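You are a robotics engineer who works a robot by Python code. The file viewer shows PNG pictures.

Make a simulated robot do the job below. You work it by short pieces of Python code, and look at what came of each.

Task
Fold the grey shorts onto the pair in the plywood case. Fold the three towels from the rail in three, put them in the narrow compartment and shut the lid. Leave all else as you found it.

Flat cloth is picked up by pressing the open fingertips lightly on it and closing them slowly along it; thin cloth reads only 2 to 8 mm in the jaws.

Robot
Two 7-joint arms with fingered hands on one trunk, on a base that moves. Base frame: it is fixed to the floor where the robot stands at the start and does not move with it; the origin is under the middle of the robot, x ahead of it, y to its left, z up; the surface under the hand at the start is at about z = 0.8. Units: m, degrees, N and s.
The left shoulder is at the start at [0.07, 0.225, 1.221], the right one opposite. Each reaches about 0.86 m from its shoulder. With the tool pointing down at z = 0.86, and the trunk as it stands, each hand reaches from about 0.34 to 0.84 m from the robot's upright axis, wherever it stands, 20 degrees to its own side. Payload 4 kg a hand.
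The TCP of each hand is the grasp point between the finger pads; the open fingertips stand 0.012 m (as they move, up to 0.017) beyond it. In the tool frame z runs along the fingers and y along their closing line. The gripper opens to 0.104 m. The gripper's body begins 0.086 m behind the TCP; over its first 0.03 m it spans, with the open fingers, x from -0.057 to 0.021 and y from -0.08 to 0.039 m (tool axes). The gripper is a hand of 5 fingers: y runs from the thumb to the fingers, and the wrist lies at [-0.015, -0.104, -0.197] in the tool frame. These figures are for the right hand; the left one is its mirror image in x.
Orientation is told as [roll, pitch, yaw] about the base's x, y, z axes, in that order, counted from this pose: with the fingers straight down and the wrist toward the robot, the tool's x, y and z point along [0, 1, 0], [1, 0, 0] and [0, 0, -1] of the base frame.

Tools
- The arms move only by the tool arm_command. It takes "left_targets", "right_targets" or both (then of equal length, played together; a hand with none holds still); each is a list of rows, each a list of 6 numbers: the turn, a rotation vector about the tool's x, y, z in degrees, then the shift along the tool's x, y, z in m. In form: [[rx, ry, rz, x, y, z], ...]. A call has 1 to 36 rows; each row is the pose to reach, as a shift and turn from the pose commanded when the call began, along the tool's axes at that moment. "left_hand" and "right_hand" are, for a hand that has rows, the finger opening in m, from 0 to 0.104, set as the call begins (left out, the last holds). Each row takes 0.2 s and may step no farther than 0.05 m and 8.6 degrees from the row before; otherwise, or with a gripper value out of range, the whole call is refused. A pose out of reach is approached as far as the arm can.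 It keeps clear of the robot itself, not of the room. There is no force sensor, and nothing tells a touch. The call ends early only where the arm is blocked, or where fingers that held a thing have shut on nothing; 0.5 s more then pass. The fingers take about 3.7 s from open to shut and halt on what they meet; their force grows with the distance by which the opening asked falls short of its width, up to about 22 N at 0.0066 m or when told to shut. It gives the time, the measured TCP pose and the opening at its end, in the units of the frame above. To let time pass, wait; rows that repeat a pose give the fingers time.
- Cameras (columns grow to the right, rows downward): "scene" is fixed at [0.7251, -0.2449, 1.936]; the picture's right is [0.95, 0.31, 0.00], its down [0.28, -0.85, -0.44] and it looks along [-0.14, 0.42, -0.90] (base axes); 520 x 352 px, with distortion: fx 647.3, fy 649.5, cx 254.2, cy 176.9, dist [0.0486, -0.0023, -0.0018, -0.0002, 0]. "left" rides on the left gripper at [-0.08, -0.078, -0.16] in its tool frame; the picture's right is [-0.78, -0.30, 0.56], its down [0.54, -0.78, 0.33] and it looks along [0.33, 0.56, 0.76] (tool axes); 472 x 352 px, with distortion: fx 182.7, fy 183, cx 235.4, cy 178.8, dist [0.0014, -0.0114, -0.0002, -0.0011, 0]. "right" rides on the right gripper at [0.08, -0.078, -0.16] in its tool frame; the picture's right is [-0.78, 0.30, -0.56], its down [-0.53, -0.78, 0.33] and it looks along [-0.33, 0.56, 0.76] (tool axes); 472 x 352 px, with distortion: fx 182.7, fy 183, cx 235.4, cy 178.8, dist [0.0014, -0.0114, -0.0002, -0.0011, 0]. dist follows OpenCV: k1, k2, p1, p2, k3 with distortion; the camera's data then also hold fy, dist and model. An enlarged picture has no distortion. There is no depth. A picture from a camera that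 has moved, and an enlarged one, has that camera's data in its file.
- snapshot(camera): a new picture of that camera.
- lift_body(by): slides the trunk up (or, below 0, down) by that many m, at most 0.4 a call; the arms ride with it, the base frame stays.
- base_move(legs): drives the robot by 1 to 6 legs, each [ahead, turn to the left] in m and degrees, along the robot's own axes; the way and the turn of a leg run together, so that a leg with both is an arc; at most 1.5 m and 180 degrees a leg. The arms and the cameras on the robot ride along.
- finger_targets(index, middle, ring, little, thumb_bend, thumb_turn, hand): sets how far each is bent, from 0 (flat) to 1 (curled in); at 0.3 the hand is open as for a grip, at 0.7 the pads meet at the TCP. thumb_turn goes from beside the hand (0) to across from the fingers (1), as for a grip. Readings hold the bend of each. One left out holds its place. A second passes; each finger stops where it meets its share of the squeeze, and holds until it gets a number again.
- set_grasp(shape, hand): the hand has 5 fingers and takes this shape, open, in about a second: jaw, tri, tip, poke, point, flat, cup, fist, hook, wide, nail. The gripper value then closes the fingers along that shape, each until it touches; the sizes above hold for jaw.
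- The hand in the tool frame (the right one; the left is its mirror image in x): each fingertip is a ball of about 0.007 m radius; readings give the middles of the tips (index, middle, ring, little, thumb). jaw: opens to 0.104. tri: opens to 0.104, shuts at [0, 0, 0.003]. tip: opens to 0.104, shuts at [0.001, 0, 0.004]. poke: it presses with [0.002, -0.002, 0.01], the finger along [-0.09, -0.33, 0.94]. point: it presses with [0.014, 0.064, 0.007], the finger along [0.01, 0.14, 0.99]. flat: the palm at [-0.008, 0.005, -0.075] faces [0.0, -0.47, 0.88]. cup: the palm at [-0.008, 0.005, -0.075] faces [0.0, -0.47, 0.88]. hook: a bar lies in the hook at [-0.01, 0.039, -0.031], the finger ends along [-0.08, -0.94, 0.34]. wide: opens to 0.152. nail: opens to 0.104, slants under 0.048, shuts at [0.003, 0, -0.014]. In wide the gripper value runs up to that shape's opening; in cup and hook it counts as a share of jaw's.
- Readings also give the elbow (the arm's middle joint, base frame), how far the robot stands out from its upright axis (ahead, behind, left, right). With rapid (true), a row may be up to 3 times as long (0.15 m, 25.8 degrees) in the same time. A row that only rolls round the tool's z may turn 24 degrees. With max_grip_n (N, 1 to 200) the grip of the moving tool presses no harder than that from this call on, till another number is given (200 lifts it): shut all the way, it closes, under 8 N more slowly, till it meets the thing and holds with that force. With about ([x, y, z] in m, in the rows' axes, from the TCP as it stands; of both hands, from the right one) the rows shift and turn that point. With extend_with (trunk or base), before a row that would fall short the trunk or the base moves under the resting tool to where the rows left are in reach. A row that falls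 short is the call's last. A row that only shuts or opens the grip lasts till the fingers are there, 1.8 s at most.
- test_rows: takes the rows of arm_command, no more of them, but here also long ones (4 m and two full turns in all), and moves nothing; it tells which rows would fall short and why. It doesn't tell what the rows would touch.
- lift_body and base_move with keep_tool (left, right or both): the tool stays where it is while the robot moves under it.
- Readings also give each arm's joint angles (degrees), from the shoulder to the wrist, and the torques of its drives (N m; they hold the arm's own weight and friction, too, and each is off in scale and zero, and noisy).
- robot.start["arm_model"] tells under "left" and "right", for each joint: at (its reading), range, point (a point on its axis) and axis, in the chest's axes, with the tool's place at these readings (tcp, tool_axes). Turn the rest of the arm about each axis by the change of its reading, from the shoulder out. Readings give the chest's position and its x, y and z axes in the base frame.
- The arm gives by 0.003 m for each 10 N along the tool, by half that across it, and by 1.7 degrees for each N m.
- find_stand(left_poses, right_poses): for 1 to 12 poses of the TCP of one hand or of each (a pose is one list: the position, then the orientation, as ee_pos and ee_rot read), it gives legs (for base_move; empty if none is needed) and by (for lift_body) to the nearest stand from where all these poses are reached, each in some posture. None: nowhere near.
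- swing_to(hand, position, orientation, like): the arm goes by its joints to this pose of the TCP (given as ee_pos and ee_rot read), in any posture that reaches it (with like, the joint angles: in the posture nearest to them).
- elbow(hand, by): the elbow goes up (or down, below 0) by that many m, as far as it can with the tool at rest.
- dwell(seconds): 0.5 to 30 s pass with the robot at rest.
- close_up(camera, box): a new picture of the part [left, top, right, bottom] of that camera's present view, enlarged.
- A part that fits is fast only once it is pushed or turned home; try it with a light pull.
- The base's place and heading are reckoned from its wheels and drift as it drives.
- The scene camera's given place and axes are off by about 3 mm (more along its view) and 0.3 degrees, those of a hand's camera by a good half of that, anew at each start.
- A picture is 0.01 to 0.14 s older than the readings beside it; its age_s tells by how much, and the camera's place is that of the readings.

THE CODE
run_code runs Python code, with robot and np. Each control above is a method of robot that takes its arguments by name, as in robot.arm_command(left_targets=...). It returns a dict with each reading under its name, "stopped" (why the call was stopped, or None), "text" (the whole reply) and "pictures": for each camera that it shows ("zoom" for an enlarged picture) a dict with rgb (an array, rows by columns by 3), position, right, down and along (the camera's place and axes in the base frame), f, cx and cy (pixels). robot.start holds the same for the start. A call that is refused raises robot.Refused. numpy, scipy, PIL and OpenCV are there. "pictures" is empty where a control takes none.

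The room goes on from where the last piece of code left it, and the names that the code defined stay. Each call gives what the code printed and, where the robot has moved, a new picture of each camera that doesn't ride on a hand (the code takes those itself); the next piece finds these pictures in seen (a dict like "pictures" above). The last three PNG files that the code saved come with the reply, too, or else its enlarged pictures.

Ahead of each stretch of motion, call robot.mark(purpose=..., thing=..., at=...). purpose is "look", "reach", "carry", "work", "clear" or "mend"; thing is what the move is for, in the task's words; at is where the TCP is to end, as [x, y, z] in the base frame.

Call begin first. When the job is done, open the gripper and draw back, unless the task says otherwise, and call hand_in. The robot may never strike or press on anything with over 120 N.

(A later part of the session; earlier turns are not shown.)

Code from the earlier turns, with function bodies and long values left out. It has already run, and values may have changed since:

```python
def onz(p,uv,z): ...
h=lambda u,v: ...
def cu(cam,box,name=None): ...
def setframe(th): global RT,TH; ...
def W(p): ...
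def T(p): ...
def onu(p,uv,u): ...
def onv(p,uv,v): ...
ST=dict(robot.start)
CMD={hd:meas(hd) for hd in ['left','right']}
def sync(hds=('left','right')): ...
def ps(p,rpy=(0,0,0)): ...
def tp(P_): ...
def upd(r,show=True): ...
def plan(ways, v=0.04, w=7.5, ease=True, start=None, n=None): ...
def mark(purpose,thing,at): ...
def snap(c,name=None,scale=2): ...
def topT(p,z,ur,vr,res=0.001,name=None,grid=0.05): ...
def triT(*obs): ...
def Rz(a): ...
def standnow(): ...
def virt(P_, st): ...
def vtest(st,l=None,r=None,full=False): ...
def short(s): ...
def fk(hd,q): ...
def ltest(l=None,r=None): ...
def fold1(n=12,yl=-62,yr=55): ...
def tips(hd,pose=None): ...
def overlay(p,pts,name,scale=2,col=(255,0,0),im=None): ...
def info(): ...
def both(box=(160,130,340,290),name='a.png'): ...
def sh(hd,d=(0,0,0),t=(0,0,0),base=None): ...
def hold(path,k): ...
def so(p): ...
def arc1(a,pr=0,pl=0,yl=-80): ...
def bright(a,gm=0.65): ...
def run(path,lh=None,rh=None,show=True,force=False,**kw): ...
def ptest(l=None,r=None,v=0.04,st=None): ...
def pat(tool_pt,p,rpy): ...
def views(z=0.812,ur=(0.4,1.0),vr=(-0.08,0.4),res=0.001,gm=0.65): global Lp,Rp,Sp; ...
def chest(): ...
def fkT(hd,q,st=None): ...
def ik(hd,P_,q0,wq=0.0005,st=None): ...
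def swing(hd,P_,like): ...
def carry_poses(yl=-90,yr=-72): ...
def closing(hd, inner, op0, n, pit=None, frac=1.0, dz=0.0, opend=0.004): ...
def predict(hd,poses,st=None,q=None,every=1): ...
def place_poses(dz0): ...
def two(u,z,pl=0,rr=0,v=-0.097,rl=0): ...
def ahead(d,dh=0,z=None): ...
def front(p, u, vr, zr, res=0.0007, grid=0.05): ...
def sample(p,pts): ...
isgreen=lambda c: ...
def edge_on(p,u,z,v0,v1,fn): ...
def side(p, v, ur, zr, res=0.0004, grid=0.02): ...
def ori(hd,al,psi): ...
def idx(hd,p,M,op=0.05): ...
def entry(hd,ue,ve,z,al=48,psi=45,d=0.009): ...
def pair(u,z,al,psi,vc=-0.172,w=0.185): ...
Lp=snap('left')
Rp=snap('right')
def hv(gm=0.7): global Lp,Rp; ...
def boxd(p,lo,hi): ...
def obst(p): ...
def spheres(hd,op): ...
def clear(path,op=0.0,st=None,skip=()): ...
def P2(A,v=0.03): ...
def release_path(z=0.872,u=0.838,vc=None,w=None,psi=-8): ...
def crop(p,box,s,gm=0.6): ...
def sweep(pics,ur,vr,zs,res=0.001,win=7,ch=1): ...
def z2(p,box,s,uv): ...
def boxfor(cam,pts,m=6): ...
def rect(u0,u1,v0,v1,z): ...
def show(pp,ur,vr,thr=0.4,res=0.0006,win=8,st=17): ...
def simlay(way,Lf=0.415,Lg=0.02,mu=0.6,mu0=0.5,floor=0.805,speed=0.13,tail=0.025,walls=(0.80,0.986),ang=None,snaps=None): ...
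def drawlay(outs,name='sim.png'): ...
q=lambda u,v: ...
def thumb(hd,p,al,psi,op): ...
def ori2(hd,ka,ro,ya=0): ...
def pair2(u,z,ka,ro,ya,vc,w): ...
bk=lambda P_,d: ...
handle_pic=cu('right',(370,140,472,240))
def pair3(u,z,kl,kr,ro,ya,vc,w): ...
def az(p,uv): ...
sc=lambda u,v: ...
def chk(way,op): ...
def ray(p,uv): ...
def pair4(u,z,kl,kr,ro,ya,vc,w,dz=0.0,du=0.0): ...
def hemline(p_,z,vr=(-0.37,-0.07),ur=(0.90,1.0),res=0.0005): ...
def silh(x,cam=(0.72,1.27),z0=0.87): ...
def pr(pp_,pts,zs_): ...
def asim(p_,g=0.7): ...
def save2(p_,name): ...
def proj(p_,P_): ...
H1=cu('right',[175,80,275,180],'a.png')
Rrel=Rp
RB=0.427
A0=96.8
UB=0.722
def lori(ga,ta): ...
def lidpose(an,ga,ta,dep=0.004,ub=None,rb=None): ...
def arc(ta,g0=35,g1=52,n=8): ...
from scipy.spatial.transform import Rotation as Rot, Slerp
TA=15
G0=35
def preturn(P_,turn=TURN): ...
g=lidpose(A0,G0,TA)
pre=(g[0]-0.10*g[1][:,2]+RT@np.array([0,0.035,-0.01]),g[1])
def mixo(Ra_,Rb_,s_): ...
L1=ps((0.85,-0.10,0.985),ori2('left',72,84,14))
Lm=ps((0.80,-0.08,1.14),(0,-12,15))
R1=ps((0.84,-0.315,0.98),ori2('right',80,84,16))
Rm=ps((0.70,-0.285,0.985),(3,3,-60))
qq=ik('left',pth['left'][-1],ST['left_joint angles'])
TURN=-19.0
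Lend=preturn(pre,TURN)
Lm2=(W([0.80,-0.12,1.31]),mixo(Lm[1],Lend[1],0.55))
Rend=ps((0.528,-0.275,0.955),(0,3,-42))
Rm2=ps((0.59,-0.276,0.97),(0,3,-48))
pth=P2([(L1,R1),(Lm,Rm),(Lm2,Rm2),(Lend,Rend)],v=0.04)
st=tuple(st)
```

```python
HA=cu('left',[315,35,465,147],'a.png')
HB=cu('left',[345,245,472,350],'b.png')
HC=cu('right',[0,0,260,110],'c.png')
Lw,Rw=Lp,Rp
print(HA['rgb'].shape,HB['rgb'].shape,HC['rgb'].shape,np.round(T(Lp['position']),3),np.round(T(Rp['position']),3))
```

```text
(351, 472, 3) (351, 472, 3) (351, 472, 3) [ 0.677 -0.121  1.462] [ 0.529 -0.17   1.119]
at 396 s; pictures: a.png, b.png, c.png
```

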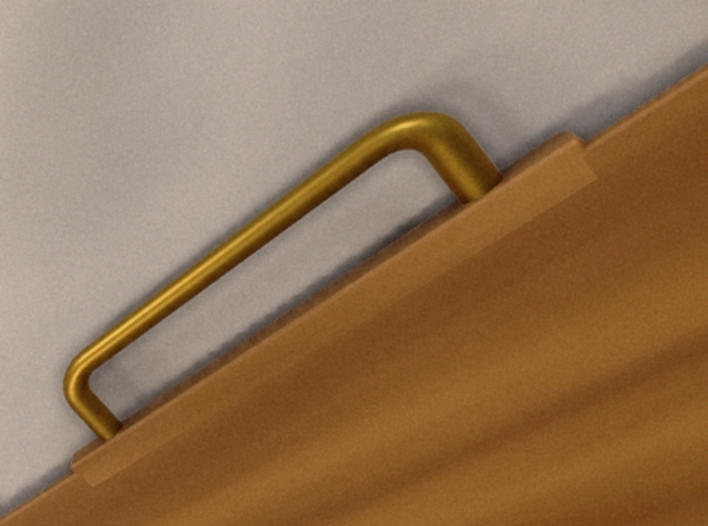

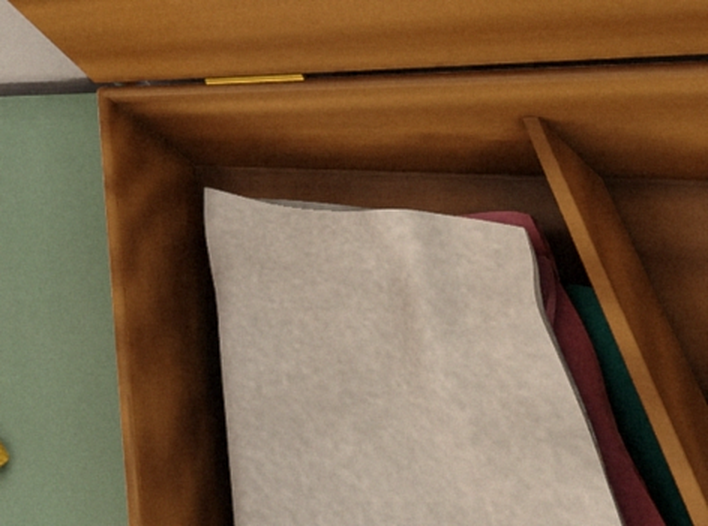

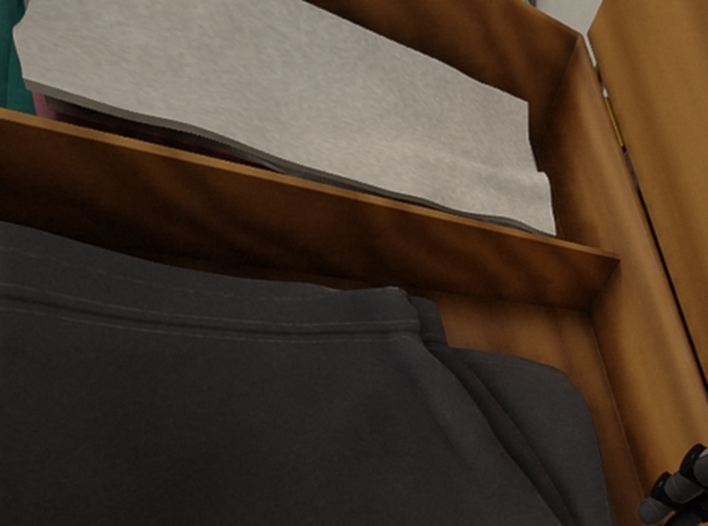

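```python
print('hinge far ',triT((H1,q(344,269)),(HB,q(207,81)),(HC,q(606,99))))
print('hinge near',triT((H1,q(487,417)),(HB,q(303,77)),(HC,q(622,144))))
print('case corner',triT((H1,q(133,62)),(HB,q(99,90)),(HC,q(581,34))))
print('lid low far corner',triT((H1,q(146,46)),(HB,q(92,80)),(HC,q(588,35))))
print('divider top right',triT((HB,q(533,118)),(HC,q(620,257))))
print('towel far right',triT((HB,q(205,188)),(HC,q(528,102)),(Rrel,h(346,296))))
print('towel near right',triT((HB,q(524,228)),(HC,q(555,235)),(Rrel,h(478,447))))
print('towel near left (z by u)',[np.round(onu(HC,q(24,79),u_),3) for u_ in (0.83,0.84)])
print('handle far bend',triT((HA,q(79,372)),(handle_pic,h(625,222))))
print('handle far foot',triT((HA,q(111,431)),(handle_pic,h(432,360))))
print('block far inner',triT((HA,q(93,488)),(handle_pic,h(210,378))))
for z in (1.328,1.331,1.334):
    print(z,[np.round(T(onz(HA,q(*uv),z)[0]),4).tolist() for uv in [(79,372),(150,313),(250,240),(350,165),(420,128)]])
print('block',[np.round(T(onz(HA,q(*uv),1.286)[0]),4).tolist() for uv in [(93,488),(597,178)]], [np.round(T(onz(HA,q(*uv),1.299)[0]),4).tolist() for uv in [(111,431),(482,186),(72,465),(582,142),(566,131)]])
print('lid far top corner',np.round(T(onz(Lw,h(538,353),1.297)[0]),4))
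```

```text
hinge far  (array([ 0.9261, -0.4086,  0.9092]), [array([-1.3, -1.1]), array([1. , 0.3]), array([ 0.4, -0.3])])
hinge near (array([ 0.8757, -0.4075,  0.9118]), [array([-1.3, -0. ]), array([0.5, 0.6]), array([ 0.8, -0.1])])
case corner (array([ 0.9934, -0.4044,  0.9094]), [array([-2.2, -1.6]), array([0.9, 0.4]), array([ 0.6, -0.1])])
lid low far corner (array([ 0.9961, -0.4111,  0.9099]), [array([-2.3, -5.8]), array([2.2, 0.7]), array([ 0.1, -0.2])])
divider top right (array([ 0.7983, -0.4015,  0.875 ]), [array([-0. ,  0.2]), array([ 0.2, -0. ])])
towel far right (array([ 0.9577, -0.3624,  0.8632]), [array([ 0.1, -0.5]), array([-0.4, -0.2]), array([ 0.1, -0.1])])
towel near right (array([ 0.8191, -0.353 ,  0.8617]), [array([0.6, 0.2]), array([ 0.4, -0.2]), array([-0.3,  0. ])])
towel near left (z by u) [array([[ 0.83 , -0.089,  0.862]]), array([[ 0.84 , -0.086,  0.853]])]
handle far bend (array([ 0.787 , -0.4644,  1.3308]), [array([-0.3,  1.5]), array([ 5.5, -1.2])])
handle far foot (array([ 0.7914, -0.4587,  1.3035]), [array([ 0.1, -0.2]), array([-0.9,  0.2])])
block far inner (array([ 0.8093, -0.4507,  1.2891]), [array([ 0.4, -1. ]), array([-2.9,  0.4])])
1.328 [[0.7893, -0.4736, 1.328], [0.7584, -0.4797, 1.328], [0.7215, -0.4785, 1.328], [0.6907, -0.479, 1.328], [0.674, -0.4683, 1.328]]
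1.331 [[0.7867, -0.4658, 1.331], [0.7566, -0.4717, 1.331], [0.7205, -0.4705, 1.331], [0.6904, -0.471, 1.331], [0.6741, -0.4605, 1.331]]
1.334 [[0.7842, -0.4579, 1.334], [0.7548, -0.4636, 1.334], [0.7195, -0.4625, 1.334], [0.6901, -0.463, 1.334], [0.6742, -0.4528, 1.334]]
block [[0.8119, -0.4557, 1.286], [0.6535, -0.4588, 1.286]] [[0.7947, -0.4679, 1.299], [0.6713, -0.47, 1.299], [0.813, -0.4603, 1.299], [0.6521, -0.4578, 1.299], [0.6523, -0.47, 1.299]]
lid far top corner [ 0.9979 -0.4546  1.297 ]
at 396 s; pictures: none, as the robot has not moved
```

```python
HD=cu('right',[150,270,260,352],'a.png')
print([np.round(T(onz(Rw,h(*uv),0.0)[0]),3).tolist() for uv in [(383,618),(402,700)]])
print([np.round(T(onz(Rw,h(*uv),0.08)[0]),3).tolist() for uv in [(396,612),(418,700)]])
print('green table edge',[np.round(T(onz(Lw,h(*uv),0.8)[0]),3).tolist() for uv in [(513,546),(720,536)]])
```

```text
[[0.089, -0.476, 0.0], [-0.118, -0.476, 0.0]]
[[0.117, -0.489, 0.08], [-0.095, -0.492, 0.08]]
green table edge [[1.675, -0.447, 0.8], [1.067, -0.458, 0.8]]
at 396 s; pictures: a.png
```

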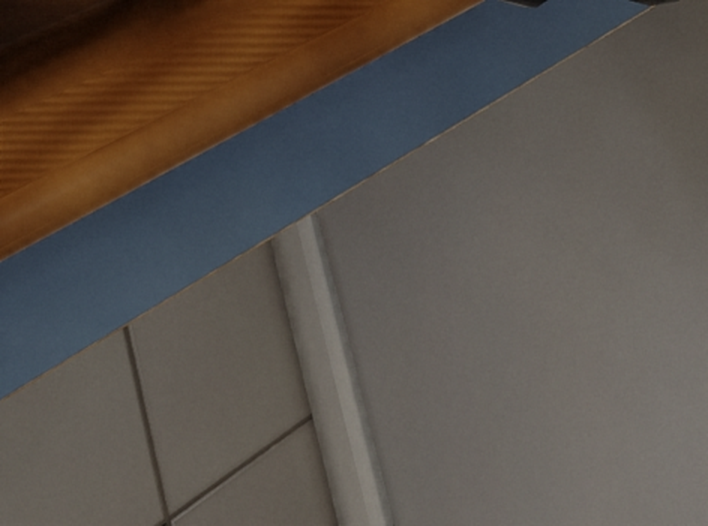

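```python
fl=[T(onz(HD,q(*uv),0.0)[0]) for uv in [(272,245),(303,385),(337,522)]]
print('floor line',np.round(fl,4).tolist())
vf=np.mean([x[1] for x in fl])
tf=[onv(HD,q(*uv),vf)[0] for uv in [(297,225),(332,370),(367,522)]]
print('top front',np.round(tf,4).tolist())
zt=np.mean([x[2] for x in tf])
print('top back',np.round([T(onz(HD,q(*uv),zt)[0]) for uv in [(311,217),(347,365),(386,522)]],4).tolist())
print('tile along',np.round([T(onz(HD,q(*uv),0.0)[0]) for uv in [(127,328),(166,518)]],4).tolist(),'across',np.round([T(onz(HD,q(*uv),0.0)[0]) for uv in [(170,518),(311,415)]],4).tolist())
print('blue table front edge',np.round([T(onz(HD,q(*uv),0.8)[0]) for uv in [(2,397),(310,214),(650,8)]],4).tolist())
HE=cu('left',[195,250,295,352],'a.png')
HF=cu('left',[0,120,130,230],'b.png')
```

```text
floor line [[0.0875, -0.4781, 0.0], [-0.0244, -0.4777, 0.0], [-0.1319, -0.4802, 0.0]]
top front [[0.1229, -0.4786, 0.0805], [0.0147, -0.4786, 0.0852], [-0.0953, -0.4786, 0.0856]]
top back [[0.124, -0.4901, 0.0838], [0.0106, -0.4915, 0.0838], [-0.1055, -0.4935, 0.0838]]
tile along [[0.0894, -0.354, 0.0], [-0.0494, -0.3543, 0.0]] across [[-0.0511, -0.3571, 0.0], [-0.0485, -0.4787, 0.0]]
blue table front edge [[0.4047, -0.1961, 0.8], [0.4051, -0.2686, 0.8], [0.4068, -0.3857, 0.8]]
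at 396 s; pictures: a.png, b.png
```

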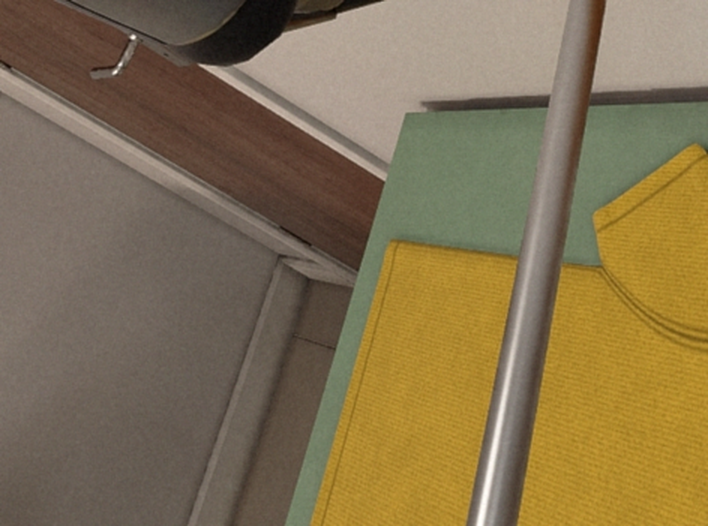

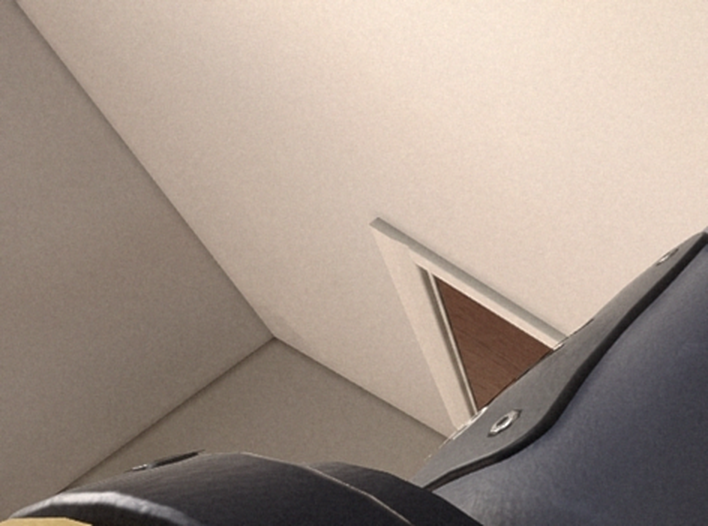

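```python
print('skirting top corner',np.round(T(onz(HE,q(278,256),0.084)[0]),3),'floor corner',np.round(T(onz(HE,q(310,279),0.0)[0]),3))
print('far wall line',np.round([T(onz(HE,q(*uv),0.084)[0]) for uv in [(278,256),(235,380),(188,522)]],3).tolist())
cu_=T(onz(HE,q(278,256),0.084)[0])[0]
cc=onu(HF,q(275,337),cu_)[0]; print('ceiling corner',np.round(cc,3))
print('ceiling line',np.round([T(onz(HF,q(*uv),cc[2])[0]) for uv in [(275,337),(150,172),(15,5)]],3).tolist())
HG=cu('left',[330,250,380,285],'a.png')
```

```text
skirting top corner [ 3.14  -0.447  0.084] floor corner [ 3.098 -0.433  0.   ]
far wall line [[3.14, -0.447, 0.084], [3.138, -0.18, 0.084], [3.126, 0.08, 0.084]]
ceiling corner [ 3.14  -0.452  2.516]
ceiling line [[3.14, -0.452, 2.516], [2.423, -0.464, 2.516], [2.02, -0.464, 2.516]]
at 396 s; pictures: a.png
```

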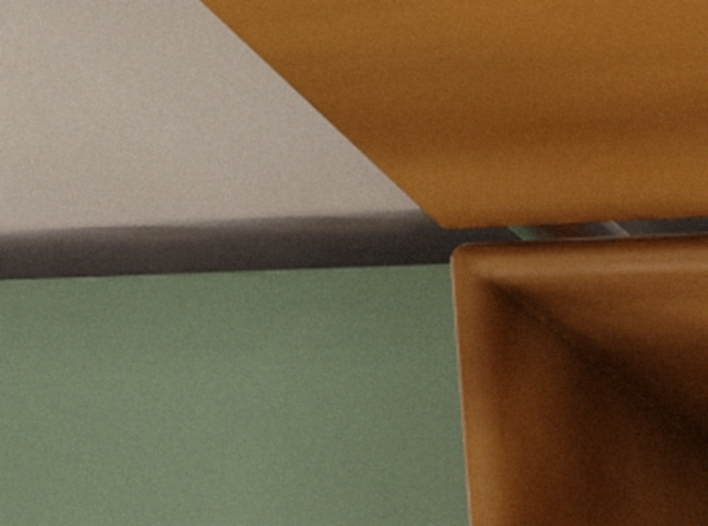

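```python
mark('reach','lid handle',T(pre[0]))
r=robot.base_move(legs=[[0.0,-19.0]]); upd(r); sync()
print(standnow(), ST['left_fingertips'])
hv()
```

```text
t 397.9 stopped None base [0.289, 0.0573, -48.6] chest z 1.3139
  left [ 0.6999 -0.3774  1.3976] [ 15.2 -35.2 -89.8] open 0.0347 q [111.8, 11.4, -87.5, 80.6, 60.9, -40.1, 38.2] elb [0.74 0.11 1.44]
  right [ 0.3884 -0.3359  0.9551] [  0.    2.8 -60.7] open 0.0694 q [-15.0, 45.3, -9.1, 140.0, 11.3, -90.2, 59.8] elb [ 0.03 -0.27  1.08]
(np.float64(0.27038187382700213), np.float64(0.1170381660220251), np.float64(-36.408610246551326), 1.3139) [[-0.0064, 0.025, 0.0036], [0.0119, 0.025, 0.0045], [0.0271, 0.0251, 0.0004], [0.042, 0.0275, -0.0121], [-0.0009, -0.0262, 0.0029]]
at 398 s; pictures: scene, left.png, right.png
```

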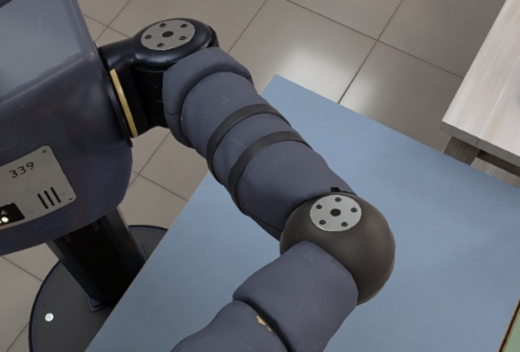

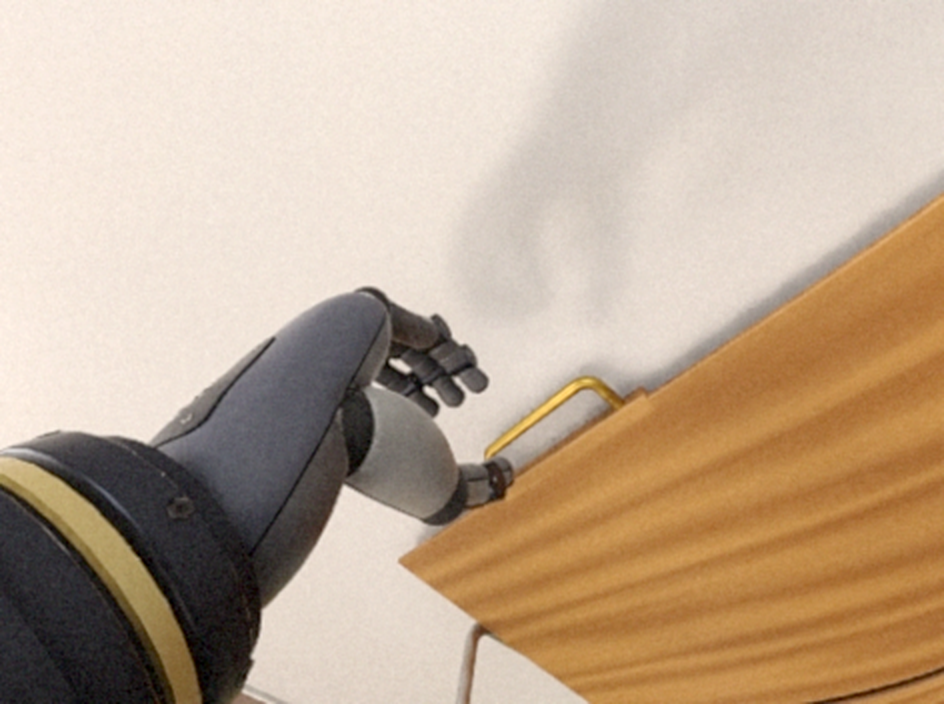

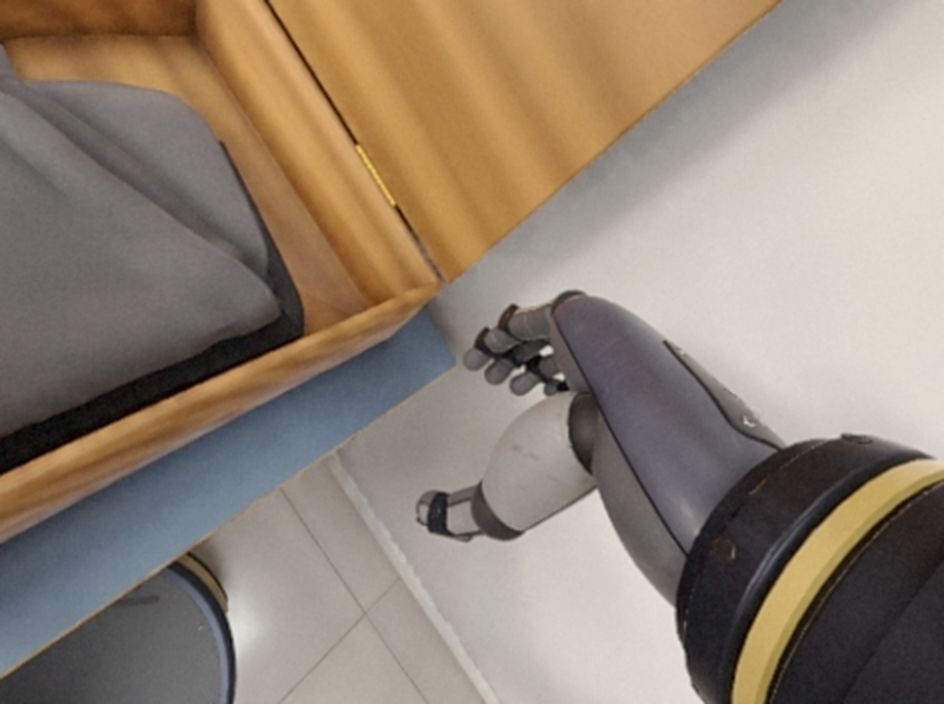

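```python
JA=cu('left',[230,165,340,247],'a.png')
JB=cu('right',[160,55,260,160],'b.png')
Lx,Rx=Lp,Rp
print(np.round(T(Lp['position']),3),np.round(T(Rp['position']),3))
print('hinge',[np.round(T(onz(Rp,h(*uv),0.910)[0]),4).tolist() for uv in [(358,146),(395,206)]],'lid low near corner',np.round(T(onz(Rp,h(448,283),0.910)[0]),4),'case corner',np.round(T(onz(Rp,h(441,285),0.907)[0]),4))
print('lid far top corner',np.round(T(onz(Lp,h(398,561),1.297)[0]),4))
print('skirting',[np.round(T(onz(Rp,h(*uv),0.084)[0]),4).tolist() for uv in [(339,457),(497,700)]])
```

```text
[ 0.58  -0.237  1.462] [ 0.424 -0.236  1.119]
hinge [[0.5886, -0.4111, 0.91], [0.5382, -0.4117, 0.91]] lid low near corner [ 0.4708 -0.4171  0.91  ] case corner [ 0.4722 -0.4128  0.907 ]
lid far top corner [ 1.0018 -0.4483  1.297 ]
skirting [[0.3454, -0.4893, 0.084], [-0.4636, -0.4979, 0.084]]
at 398 s; pictures: a.png, b.png
```

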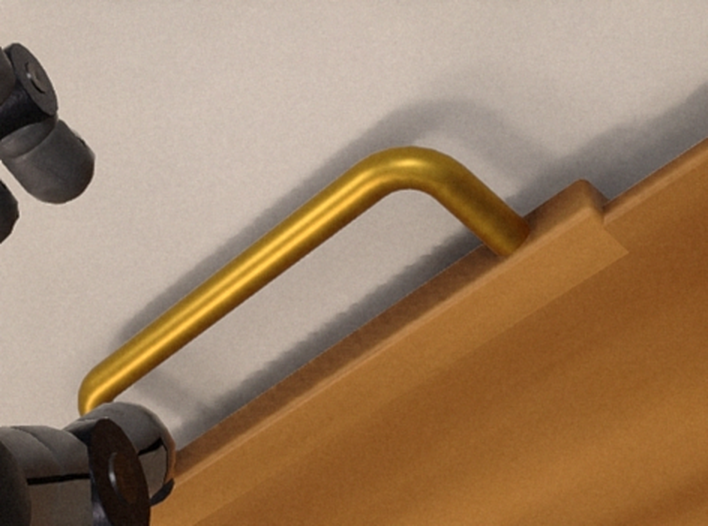

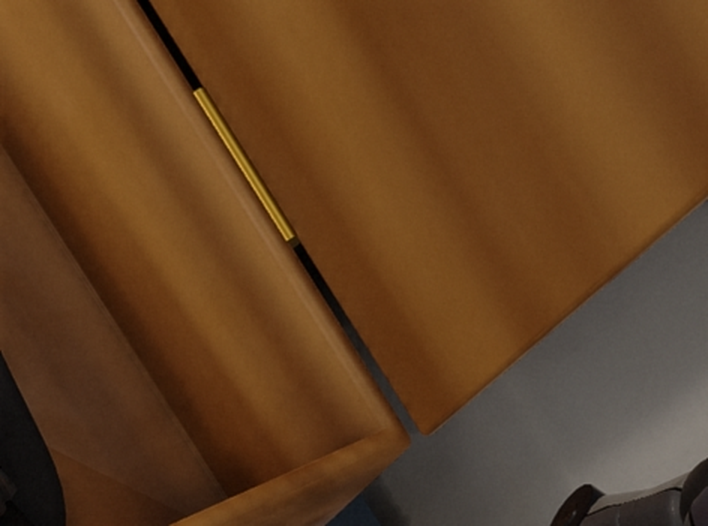

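```python
for z in (1.331,1.334,1.337):
    print(z,[np.round(T(onz(JA,q(*uv),z)[0]),4).tolist() for uv in [(130,366),(230,288),(340,197)]])
print('near bend',triT((JA,q(412,167)),(HA,q(420,128))))
print('near foot',triT((JA,q(508,237)),(HA,q(482,186))))
print('block near inner',triT((JA,q(627,253)),(HA,q(597,178))))
print('block near outer top',triT((JA,q(584,180)),(HA,q(566,131))))
```

```text
1.331 [[0.7765, -0.4634, 1.331], [0.7373, -0.465, 1.331], [0.6992, -0.4686, 1.331]]
1.334 [[0.772, -0.4582, 1.334], [0.7337, -0.4598, 1.334], [0.6965, -0.4633, 1.334]]
1.337 [[0.7675, -0.453, 1.337], [0.73, -0.4545, 1.337], [0.6937, -0.4579, 1.337]]
near bend (array([ 0.6744, -0.4531,  1.3345]), [array([1.8, 0.9]), array([-1.4, -0.5])])
near foot (array([ 0.6717, -0.4504,  1.3084]), [array([0.9, 0.4]), array([-0.7, -0.2])])
block near inner (array([ 0.6547, -0.4439,  1.294 ]), [array([0.7, 0.2]), array([-0.5, -0.1])])
block near outer top (array([ 0.6533, -0.4575,  1.305 ]), [array([0.6, 0.2]), array([-0.4, -0.1])])
at 398 s; pictures: none, as the robot has not moved
```

```python
HV,HZ=-0.4105,0.909
BAR=np.array([0.722,-0.459,1.335])
def setbar(b_):
    global RB,A0,UB
    UB=b_[0]; RB=np.hypot(b_[1]-HV,b_[2]-HZ); A0=np.degrees(np.arctan2(b_[2]-HZ,b_[1]-HV))
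setbar(BAR); A1=1.0; G0,G1,TA=82,64,12
print(RB,A0)
g=lidpose(A0,G0,TA,dep=0.0)
pre2=(g[0]-0.045*g[1][:,2],g[1])
pa=plan({'left':[pre2]},v=0.025,w=6.5)
print(len(pa['left']),ltest(pa['left']))
full=pa['left']+[g]+[lidpose(A0+(A1-A0)*s_,G0+(G1-G0)*s_,TA,dep=0.0) for s_ in np.linspace(0,1,17)[1:]]
print(vtest(standnow(),full))
predict('left',full,every=2)
clear({'left':pa['left']},op=0.03)
```

```text
0.4287519679255128 96.49514453874359
9 OK
every row is in reach
   l [ 0.7  -0.38  1.39] elb [0.74 0.12 1.42] wr [ 0.66 -0.18  1.48] [109.  12. -87.  83.  54. -38.  43.] e0.000
   l [ 0.7  -0.39  1.38] elb [0.76 0.12 1.36] wr [ 0.67 -0.17  1.43] [ 97.  14. -79.  87.  28. -35.  55.] e0.000
   l [ 0.71 -0.4   1.37] elb [0.76 0.11 1.27] wr [ 0.68 -0.18  1.37] [ 81.  12. -69.  88.   4. -31.  62.] e0.000
   l [ 0.71 -0.41  1.35] elb [0.72 0.09 1.18] wr [ 0.68 -0.19  1.31] [ 64.   5. -55.  85. -19. -20.  65.] e0.000
   l [ 0.71 -0.42  1.34] elb [0.65 0.06 1.12] wr [ 0.69 -0.21  1.27] [ 51.  -6. -39.  80. -34.  -5.  60.] e0.000
   l [ 0.72 -0.41  1.34] elb [0.66 0.07 1.12] wr [ 0.7  -0.2   1.27] [ 52.  -5. -40.  79. -30.  -5.  58.] e0.001
   l [ 0.72 -0.33  1.33] elb [0.71 0.16 1.11] wr [ 0.7  -0.11  1.27] [ 49.  13. -46. 101. -21. -16.  60.] e0.000
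   l [ 0.72 -0.24  1.3 ] elb [0.72 0.25 1.1 ] wr [ 0.7  -0.03  1.25] [ 42.  28. -45. 116. -18. -18.  62.] e0.000
   l [ 0.72 -0.16  1.26] elb [0.69 0.34 1.09] wr [0.7  0.05 1.21] [ 28.  39. -37. 127. -19. -13.  64.] e0.000
   l [ 0.72 -0.1   1.2 ] elb [0.63 0.41 1.07] wr [0.7  0.12 1.16] [  5.  44. -22. 130. -22.  -0.  63.] e0.000
   l [ 0.72 -0.04  1.13] elb [0.56 0.46 1.07] wr [0.7  0.18 1.1 ] [-14.  41. -10. 126. -22.  16.  58.] e0.000
   l [ 0.72 -0.    1.05] elb [0.51 0.47 1.06] wr [0.7  0.22 1.03] [-23.  37.  -5. 117. -22.  30.  51.] e0.000
   l [0.72 0.02 0.96] elb [0.49 0.45 1.05] wr [0.7  0.24 0.95] [-23.  32.  -6. 102. -23.  42.  44.] e0.000
   l [0.72 0.02 0.92] elb [0.49 0.44 1.04] wr [0.7  0.24 0.91] [-21.  29.  -8.  94. -24.  47.  41.] e0.000
left 9 rows; ik err 0.001; j6 -38..-5; elbow end [0.65 0.06 1.12] {}
at 398 s; pictures: scene
```

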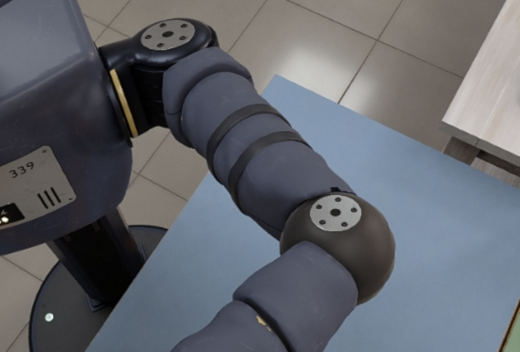

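```python
mark('reach','lid handle',BAR)
r=run(pa,lh=0.028)
hv()
KA=cu('left',[195,140,315,260],'a.png')
print(ST['left_fingertips'])
```

```text
t 400.8 stopped None base [0.2889, 0.0573, -48.6] chest z 1.3132
  left [ 0.7112 -0.4163  1.3423] [ 13.6 -81.8 -91.7] open 0.0275 q [52.2, -4.6, -41.3, 79.8, -44.2, -6.4, 72.7] elb [0.66 0.07 1.12]
  right [ 0.3878 -0.3364  0.9549] [  0.    2.8 -60.7] open 0.0694 q [-14.9, 45.4, -9.0, 140.1, 11.4, -90.3, 59.8] elb [ 0.03 -0.27  1.08]
[[-0.0063, 0.0212, 0.0036], [0.0105, 0.0205, 0.0044], [0.0267, 0.0213, -0.0001], [0.0431, 0.0244, -0.0115], [0.0004, -0.0223, 0.0031]]
at 401 s; pictures: scene, left.png, right.png, a.png
```

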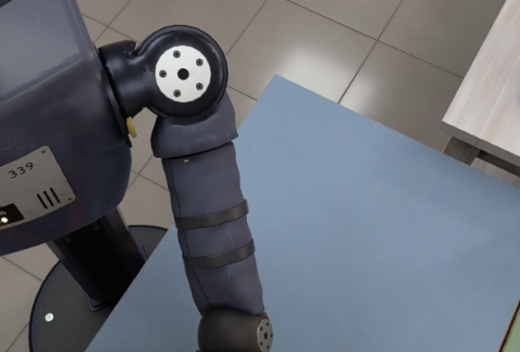

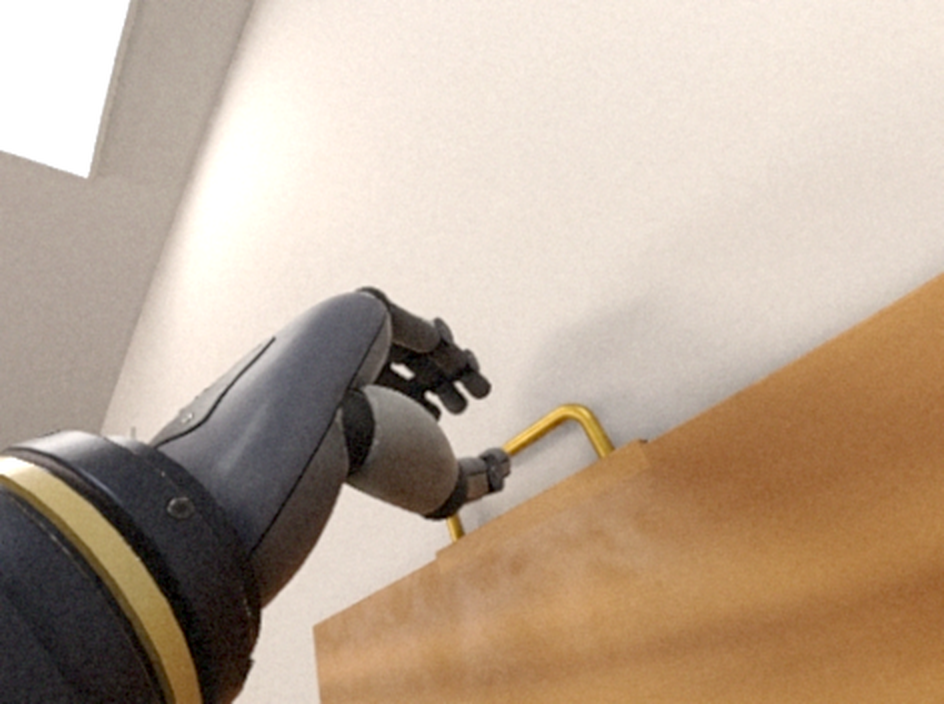

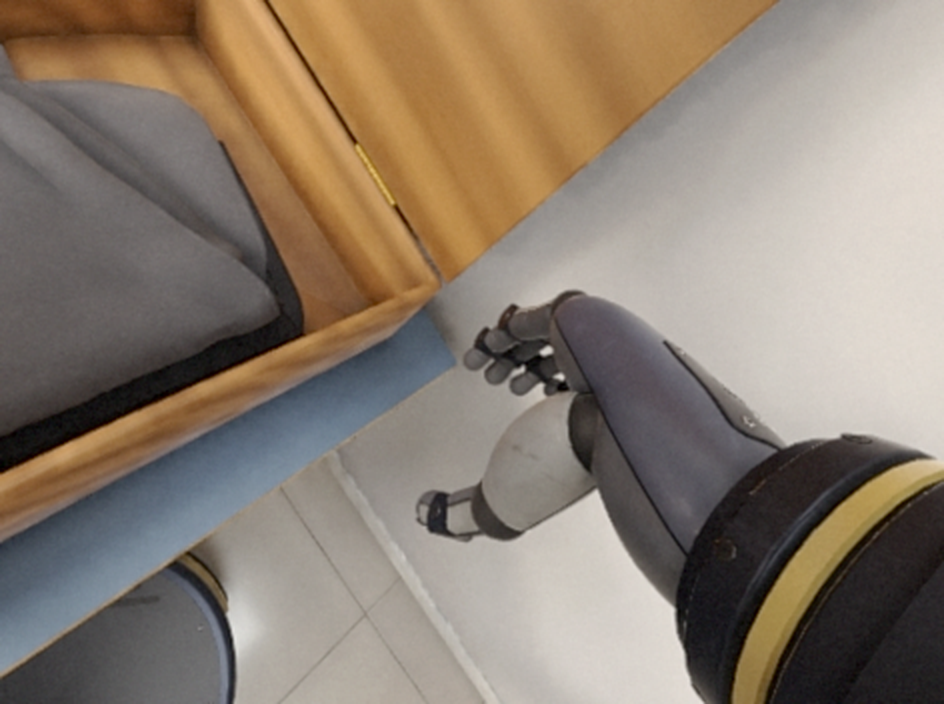

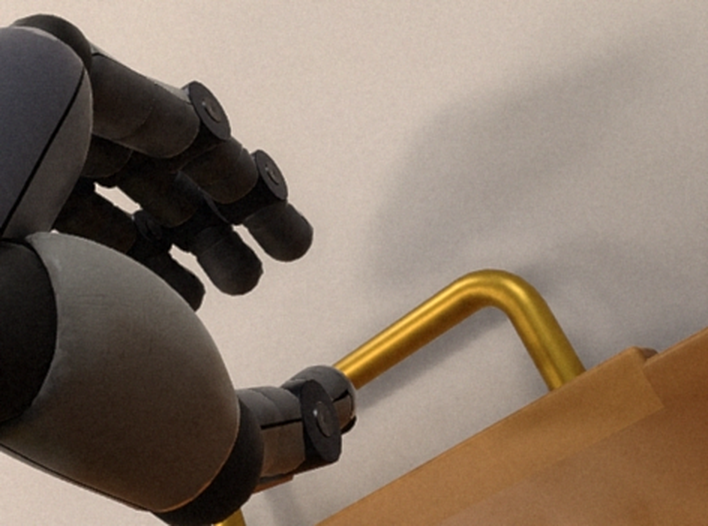

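```python
print(np.round(T(KA['position']),4))
print('near bend',triT((JA,q(412,167)),(KA,q(492,287))))
print('block near inner',triT((JA,q(627,253)),(KA,q(665,409))))
print('block near top inner',triT((JA,q(598,207)),(KA,q(634,347))))
def barplane(p_,uvs):
    d=ray(p_,np.array([q(*x) for x in uvs])); n=np.cross(d[0],d[-1]); n/=np.linalg.norm(n); return RT.T@n,T(p_['position'])
n1,c1=barplane(JA,[(130,366),(340,197)]); n2,c2=barplane(KA,[(355,371),(450,308)])
for u_ in (0.70,0.722,0.745):
    print(u_,np.round(np.linalg.solve([n1[1:],n2[1:]],[n1@c1-n1[0]*u_,n2@c2-n2[0]*u_]),4))
print('lid far top',triT((Lx,h(398,561)),(Lp,h(313,626))))
print('tips',np.round([T(x) for x in tips('left')],4).tolist())
```

```text
[ 0.5998 -0.2659  1.2849]
near bend (array([ 0.6783, -0.4592,  1.3313]), [array([-1.9,  2. ]), array([ 2.1, -1.2])])
block near inner (array([ 0.6572, -0.451 ,  1.2884]), [array([ 0.4, -0.3]), array([-0.5,  0.2])])
block near top inner (array([ 0.6546, -0.4515,  1.3018]), [array([-1.6,  1.4]), array([ 1.9, -0.9])])
0.7 [-0.4629  1.3341]
0.722 [-0.4616  1.334 ]
0.745 [-0.4601  1.3339]
lid far top (array([ 0.9967, -0.4449,  1.299 ]), [array([-0.1,  0.4]), array([ 0.5, -0.3])])
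tips [[0.7056, -0.4241, 1.3626], [0.7222, -0.4214, 1.3623], [0.7372, -0.4138, 1.3643], [0.7508, -0.3999, 1.3695], [0.7123, -0.4161, 1.3198]]
at 401 s; pictures: none, as the robot has not moved
```

```python
BAR=np.array([0.722,-0.4612,1.334]); setbar(BAR)
g=lidpose(A0,G0,TA,dep=0.0015)
g=(g[0]+np.array([0,0,0.0005]),g[1])
pa=plan({'left':[g]},v=0.013)
mark('reach','lid handle',BAR)
r=run(pa)
KB=cu('left',[195,150,315,260],'a.png')
print(np.round([T(x) for x in tips('left')],4).tolist(), ST['left_joint torques'])
```

```text
t 403.3 stopped None base [0.2889, 0.0573, -48.6] chest z 1.313
  left [ 0.72   -0.461   1.3367] [ 11.1 -82.2 -89.3] open 0.0279 q [73.3, 0.0, -72.2, 64.1, -78.3, -26.7, 138.1] elb [0.71 0.05 1.22]
  right [ 0.3874 -0.3351  0.9556] [  0.    2.7 -60.6] open 0.0694 q [-14.9, 45.4, -9.0, 140.1, 11.4, -90.4, 59.8] elb [ 0.03 -0.27  1.08]
[[0.715, -0.4684, 1.3556], [0.7312, -0.466, 1.3567], [0.7462, -0.4584, 1.3585], [0.7599, -0.4445, 1.3635], [0.721, -0.4609, 1.3142]] [18.59, -2.72, 6.56, 1.91, -0.42, -0.42, 0.01]
at 403 s; pictures: scene, a.png
```

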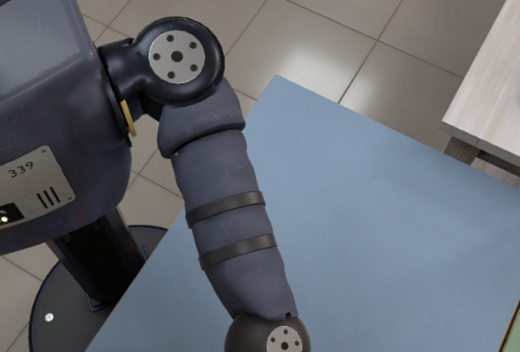

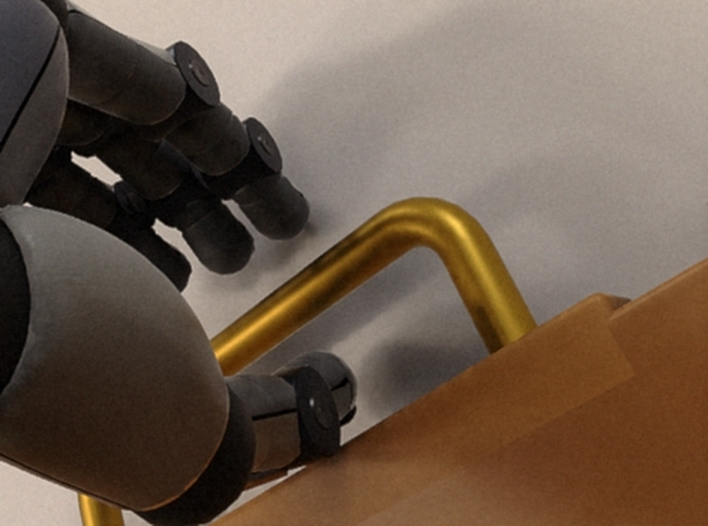

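```python
print(tp(CMD['left']))
g=lidpose(A0,G0,TA,dep=0.0025)
mark('reach','lid handle',BAR)
r=run({'left':[g]*6},lh=0.0)
KB=cu('left',[195,150,315,260],'a.png')
print(np.round([T(x) for x in tips('left')],4).tolist(), ST['left_joint torques'],ST['left_bend'])
```

```text
(array([ 0.7223, -0.4627,  1.3343]), array([ 12., -82., -90.]))
t 405.0 stopped None base [0.289, 0.0573, -48.6] chest z 1.313
  left [ 0.7209 -0.4626  1.3369] [ 11.3 -82.3 -89.4] open 0.0068 q [73.4, -0.2, -72.2, 63.6, -78.6, -26.7, 138.4] elb [0.71 0.05 1.23]
  right [ 0.3875 -0.3355  0.9553] [  0.    2.8 -60.7] open 0.0694 q [-14.9, 45.4, -9.0, 140.1, 11.4, -90.4, 59.8] elb [ 0.03 -0.27  1.08]
[[0.716, -0.4684, 1.3411], [0.7325, -0.4641, 1.3441], [0.7486, -0.4589, 1.3431], [0.7609, -0.4428, 1.3458], [0.7219, -0.463, 1.3189]] [17.13, -2.9, 5.65, 1.92, -0.27, -0.01, -0.01] [0.7, 0.7, 0.7, 0.71, 0.63, 1.0]
at 405 s; pictures: scene, a.png
```

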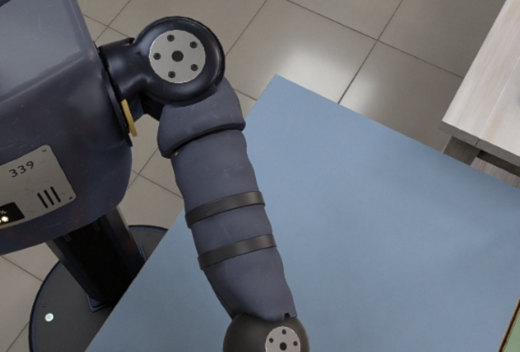

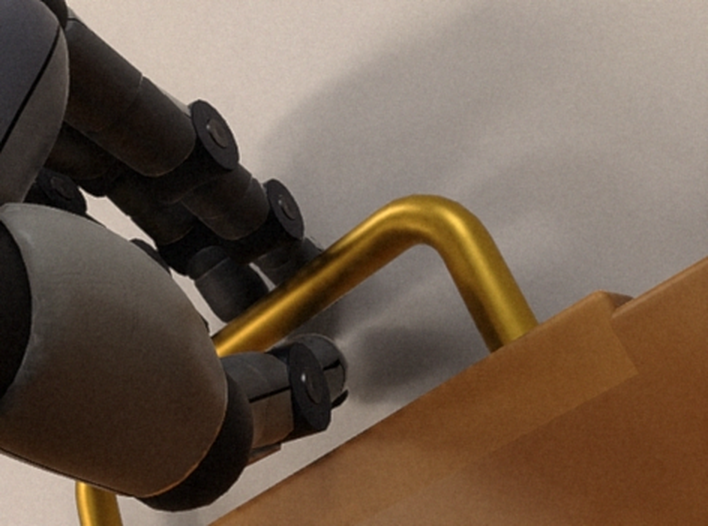

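```python
setbar(np.array([0.722,-0.4612,1.3328]))
def lidp(an,ta=TA):
    s_=(A0-an)/(A0-A1); ga=G0+(G1-G0)*s_
    M=lori(ga,ta)
    bar=np.array([UB-0.0105*RB*(np.cos(np.radians(an))-np.cos(np.radians(A0))),HV+RB*np.cos(np.radians(an)),HZ+RB*np.sin(np.radians(an))])
    return ps(bar+M@np.array([0,0.0025,0.002]),M)
print(tp(lidp(A0)),tp(CMD['left']))
ans=A0-np.cumsum([0.6,1.4,2.2,3,3.4,3.4,3,2.2,1.2,0.5])
mark('work','lid',T(lidp(ans[-1])[0]))
r=run({'left':[lidp(x) for x in ans]})
AN=ans[-1]
hv()
print(AN,np.round([T(x) for x in tips('left')],4).tolist(), ST['left_joint torques'],ST['left_bend'],tp(CMD['left']))
KB=cu('left',[195,150,315,260],'a.png')
```

```text
(array([ 0.7224, -0.4635,  1.335 ]), array([ 12., -82., -90.])) (array([ 0.7225, -0.4636,  1.3337]), array([ 12., -82., -90.]))
t 407.6 stopped None base [0.289, 0.0573, -48.6] chest z 1.3138
  left [ 0.7192 -0.3128  1.3229] [ 11.3 -78.1 -89.2] open 0.0 q [69.5, 27.5, -74.2, 104.2, -48.9, -32.2, 110.7] elb [0.77 0.2  1.21]
  right [ 0.388  -0.3376  0.9543] [  0.1   2.9 -60.7] open 0.0694 q [-15.0, 45.3, -9.1, 140.1, 11.3, -90.3, 59.8] elb [ 0.03 -0.27  1.08]
  off left [-0.0016 -0.0037 -0.0021]
75.92198142871973 [[0.7102, -0.316, 1.3199], [0.7307, -0.3119, 1.3215], [0.7462, -0.3073, 1.3283], [0.7574, -0.2932, 1.3282], [0.7182, -0.3129, 1.3133]] [20.75, -0.12, 14.35, 3.2, -1.67, -1.08, 0.1] [0.72, 0.73, 0.71, 0.72, 0.67, 1.0] (array([ 0.7208, -0.3091,  1.325 ]), array([ 12.   , -78.074, -90.   ]))
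at 408 s; pictures: scene, left.png, right.png, a.png
```

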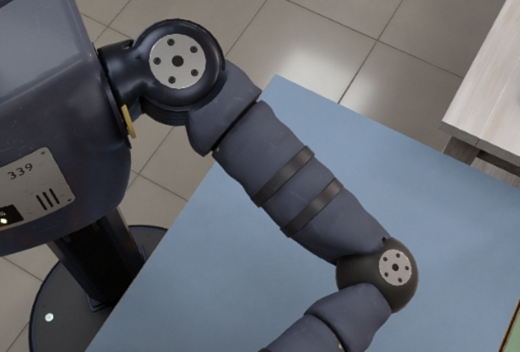

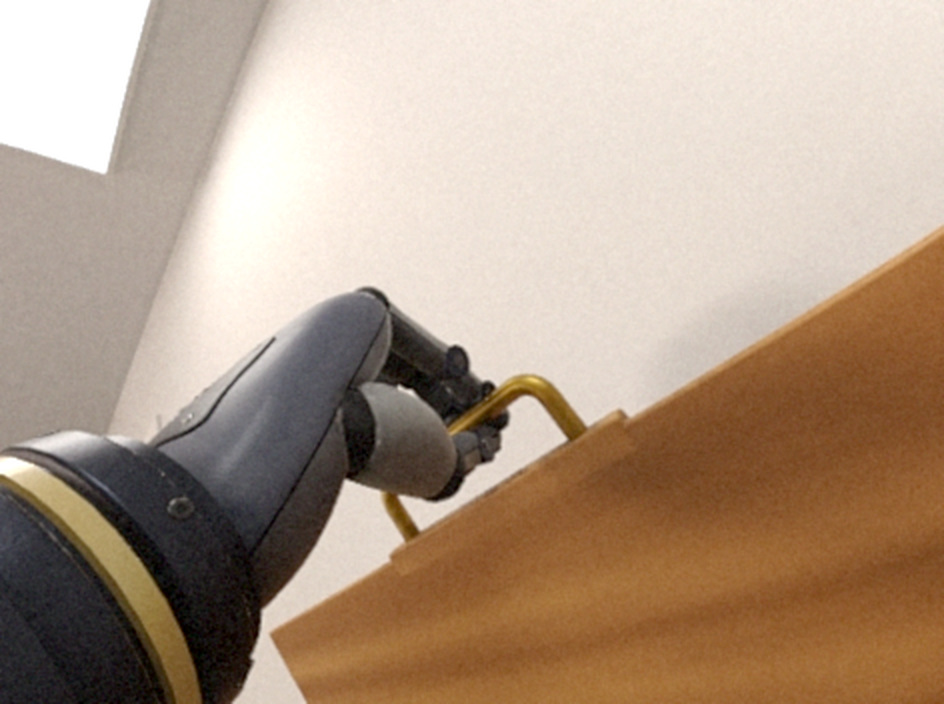

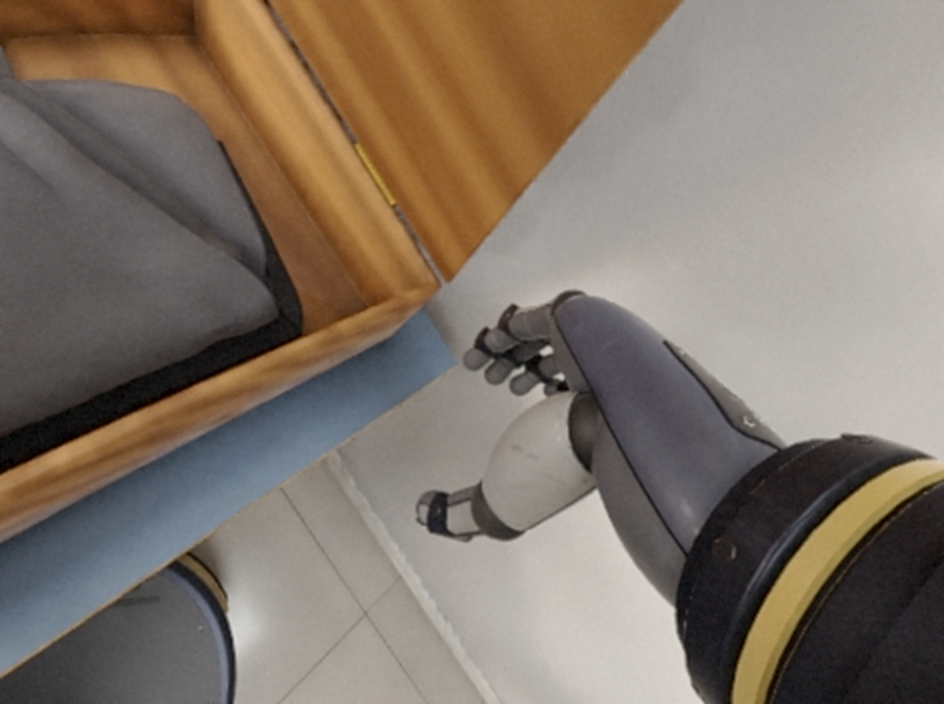

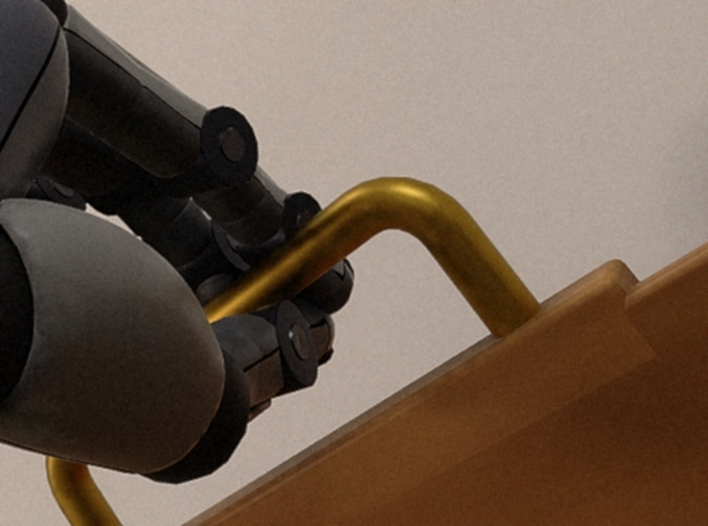

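```python
from scipy.optimize import brentq, least_squares
def findbar(p_,uvs,lo=-5,hi=100):
    n_,c_=barplane(p_,uvs)
    fn=lambda an: n_@(np.array([0.70,HV+0.428*np.cos(np.radians(an)),HZ+0.428*np.sin(np.radians(an))])-c_)
    xs=np.arange(lo,hi,0.25); fs=np.array([fn(x) for x in xs]); i=np.where(np.diff(np.sign(fs)))[0]
    return [round(xs[k],2) for k in i]
print('bar angle',findbar(KB,[(222,307),(345,217)]))
# lid angle from near edge in right picture and from far top corner in left picture
E=[onu(Rp,h(*uv),0.470)[0] for uv in [(448,283),(565,143),(680,2)]]; print(np.round(E,4).tolist(), np.degrees(np.arctan2(E[2][2]-E[0][2],E[2][1]-E[0][1])))
E0=[onu(Rx,h(*uv),0.470)[0] for uv in [(448,283),(780,2)]]; print('before',np.degrees(np.arctan2(E0[1][2]-E0[0][2],E0[1][1]-E0[0][1])))
b_=onu(KB,q(395,201),0.6775)[0]; print('near bend',np.round(b_,4),np.hypot(b_[1]-HV,b_[2]-HZ),np.degrees(np.arctan2(b_[2]-HZ,b_[1]-HV)))
b_=onu(KB,q(654,357),0.656)[0]; print('block corner',np.round(b_,4),np.hypot(b_[1]-HV,b_[2]-HZ),np.degrees(np.arctan2(b_[2]-HZ,b_[1]-HV)))
print(ST['left_fingertips'])
```

```text
bar angle []
[[0.47, -0.4168, 0.911], [0.47, -0.3829, 1.0514], [0.47, -0.3686, 1.1015]] 75.81198121250044
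before 97.01202962561196
near bend [ 0.6775 -0.3026  1.3215] 0.4264146637910001 75.348165278289
block corner [ 0.656  -0.3111  1.2769] 0.38104821026745184 74.88613466726238
[[-0.0096, -0.0023, 0.0018], [0.0114, -0.0015, 0.0018], [0.0278, 0.0042, -0.0007], [0.0416, 0.0013, -0.0118], [-0.0014, -0.0094, 0.0018]]
at 408 s; pictures: none, as the robot has not moved
```

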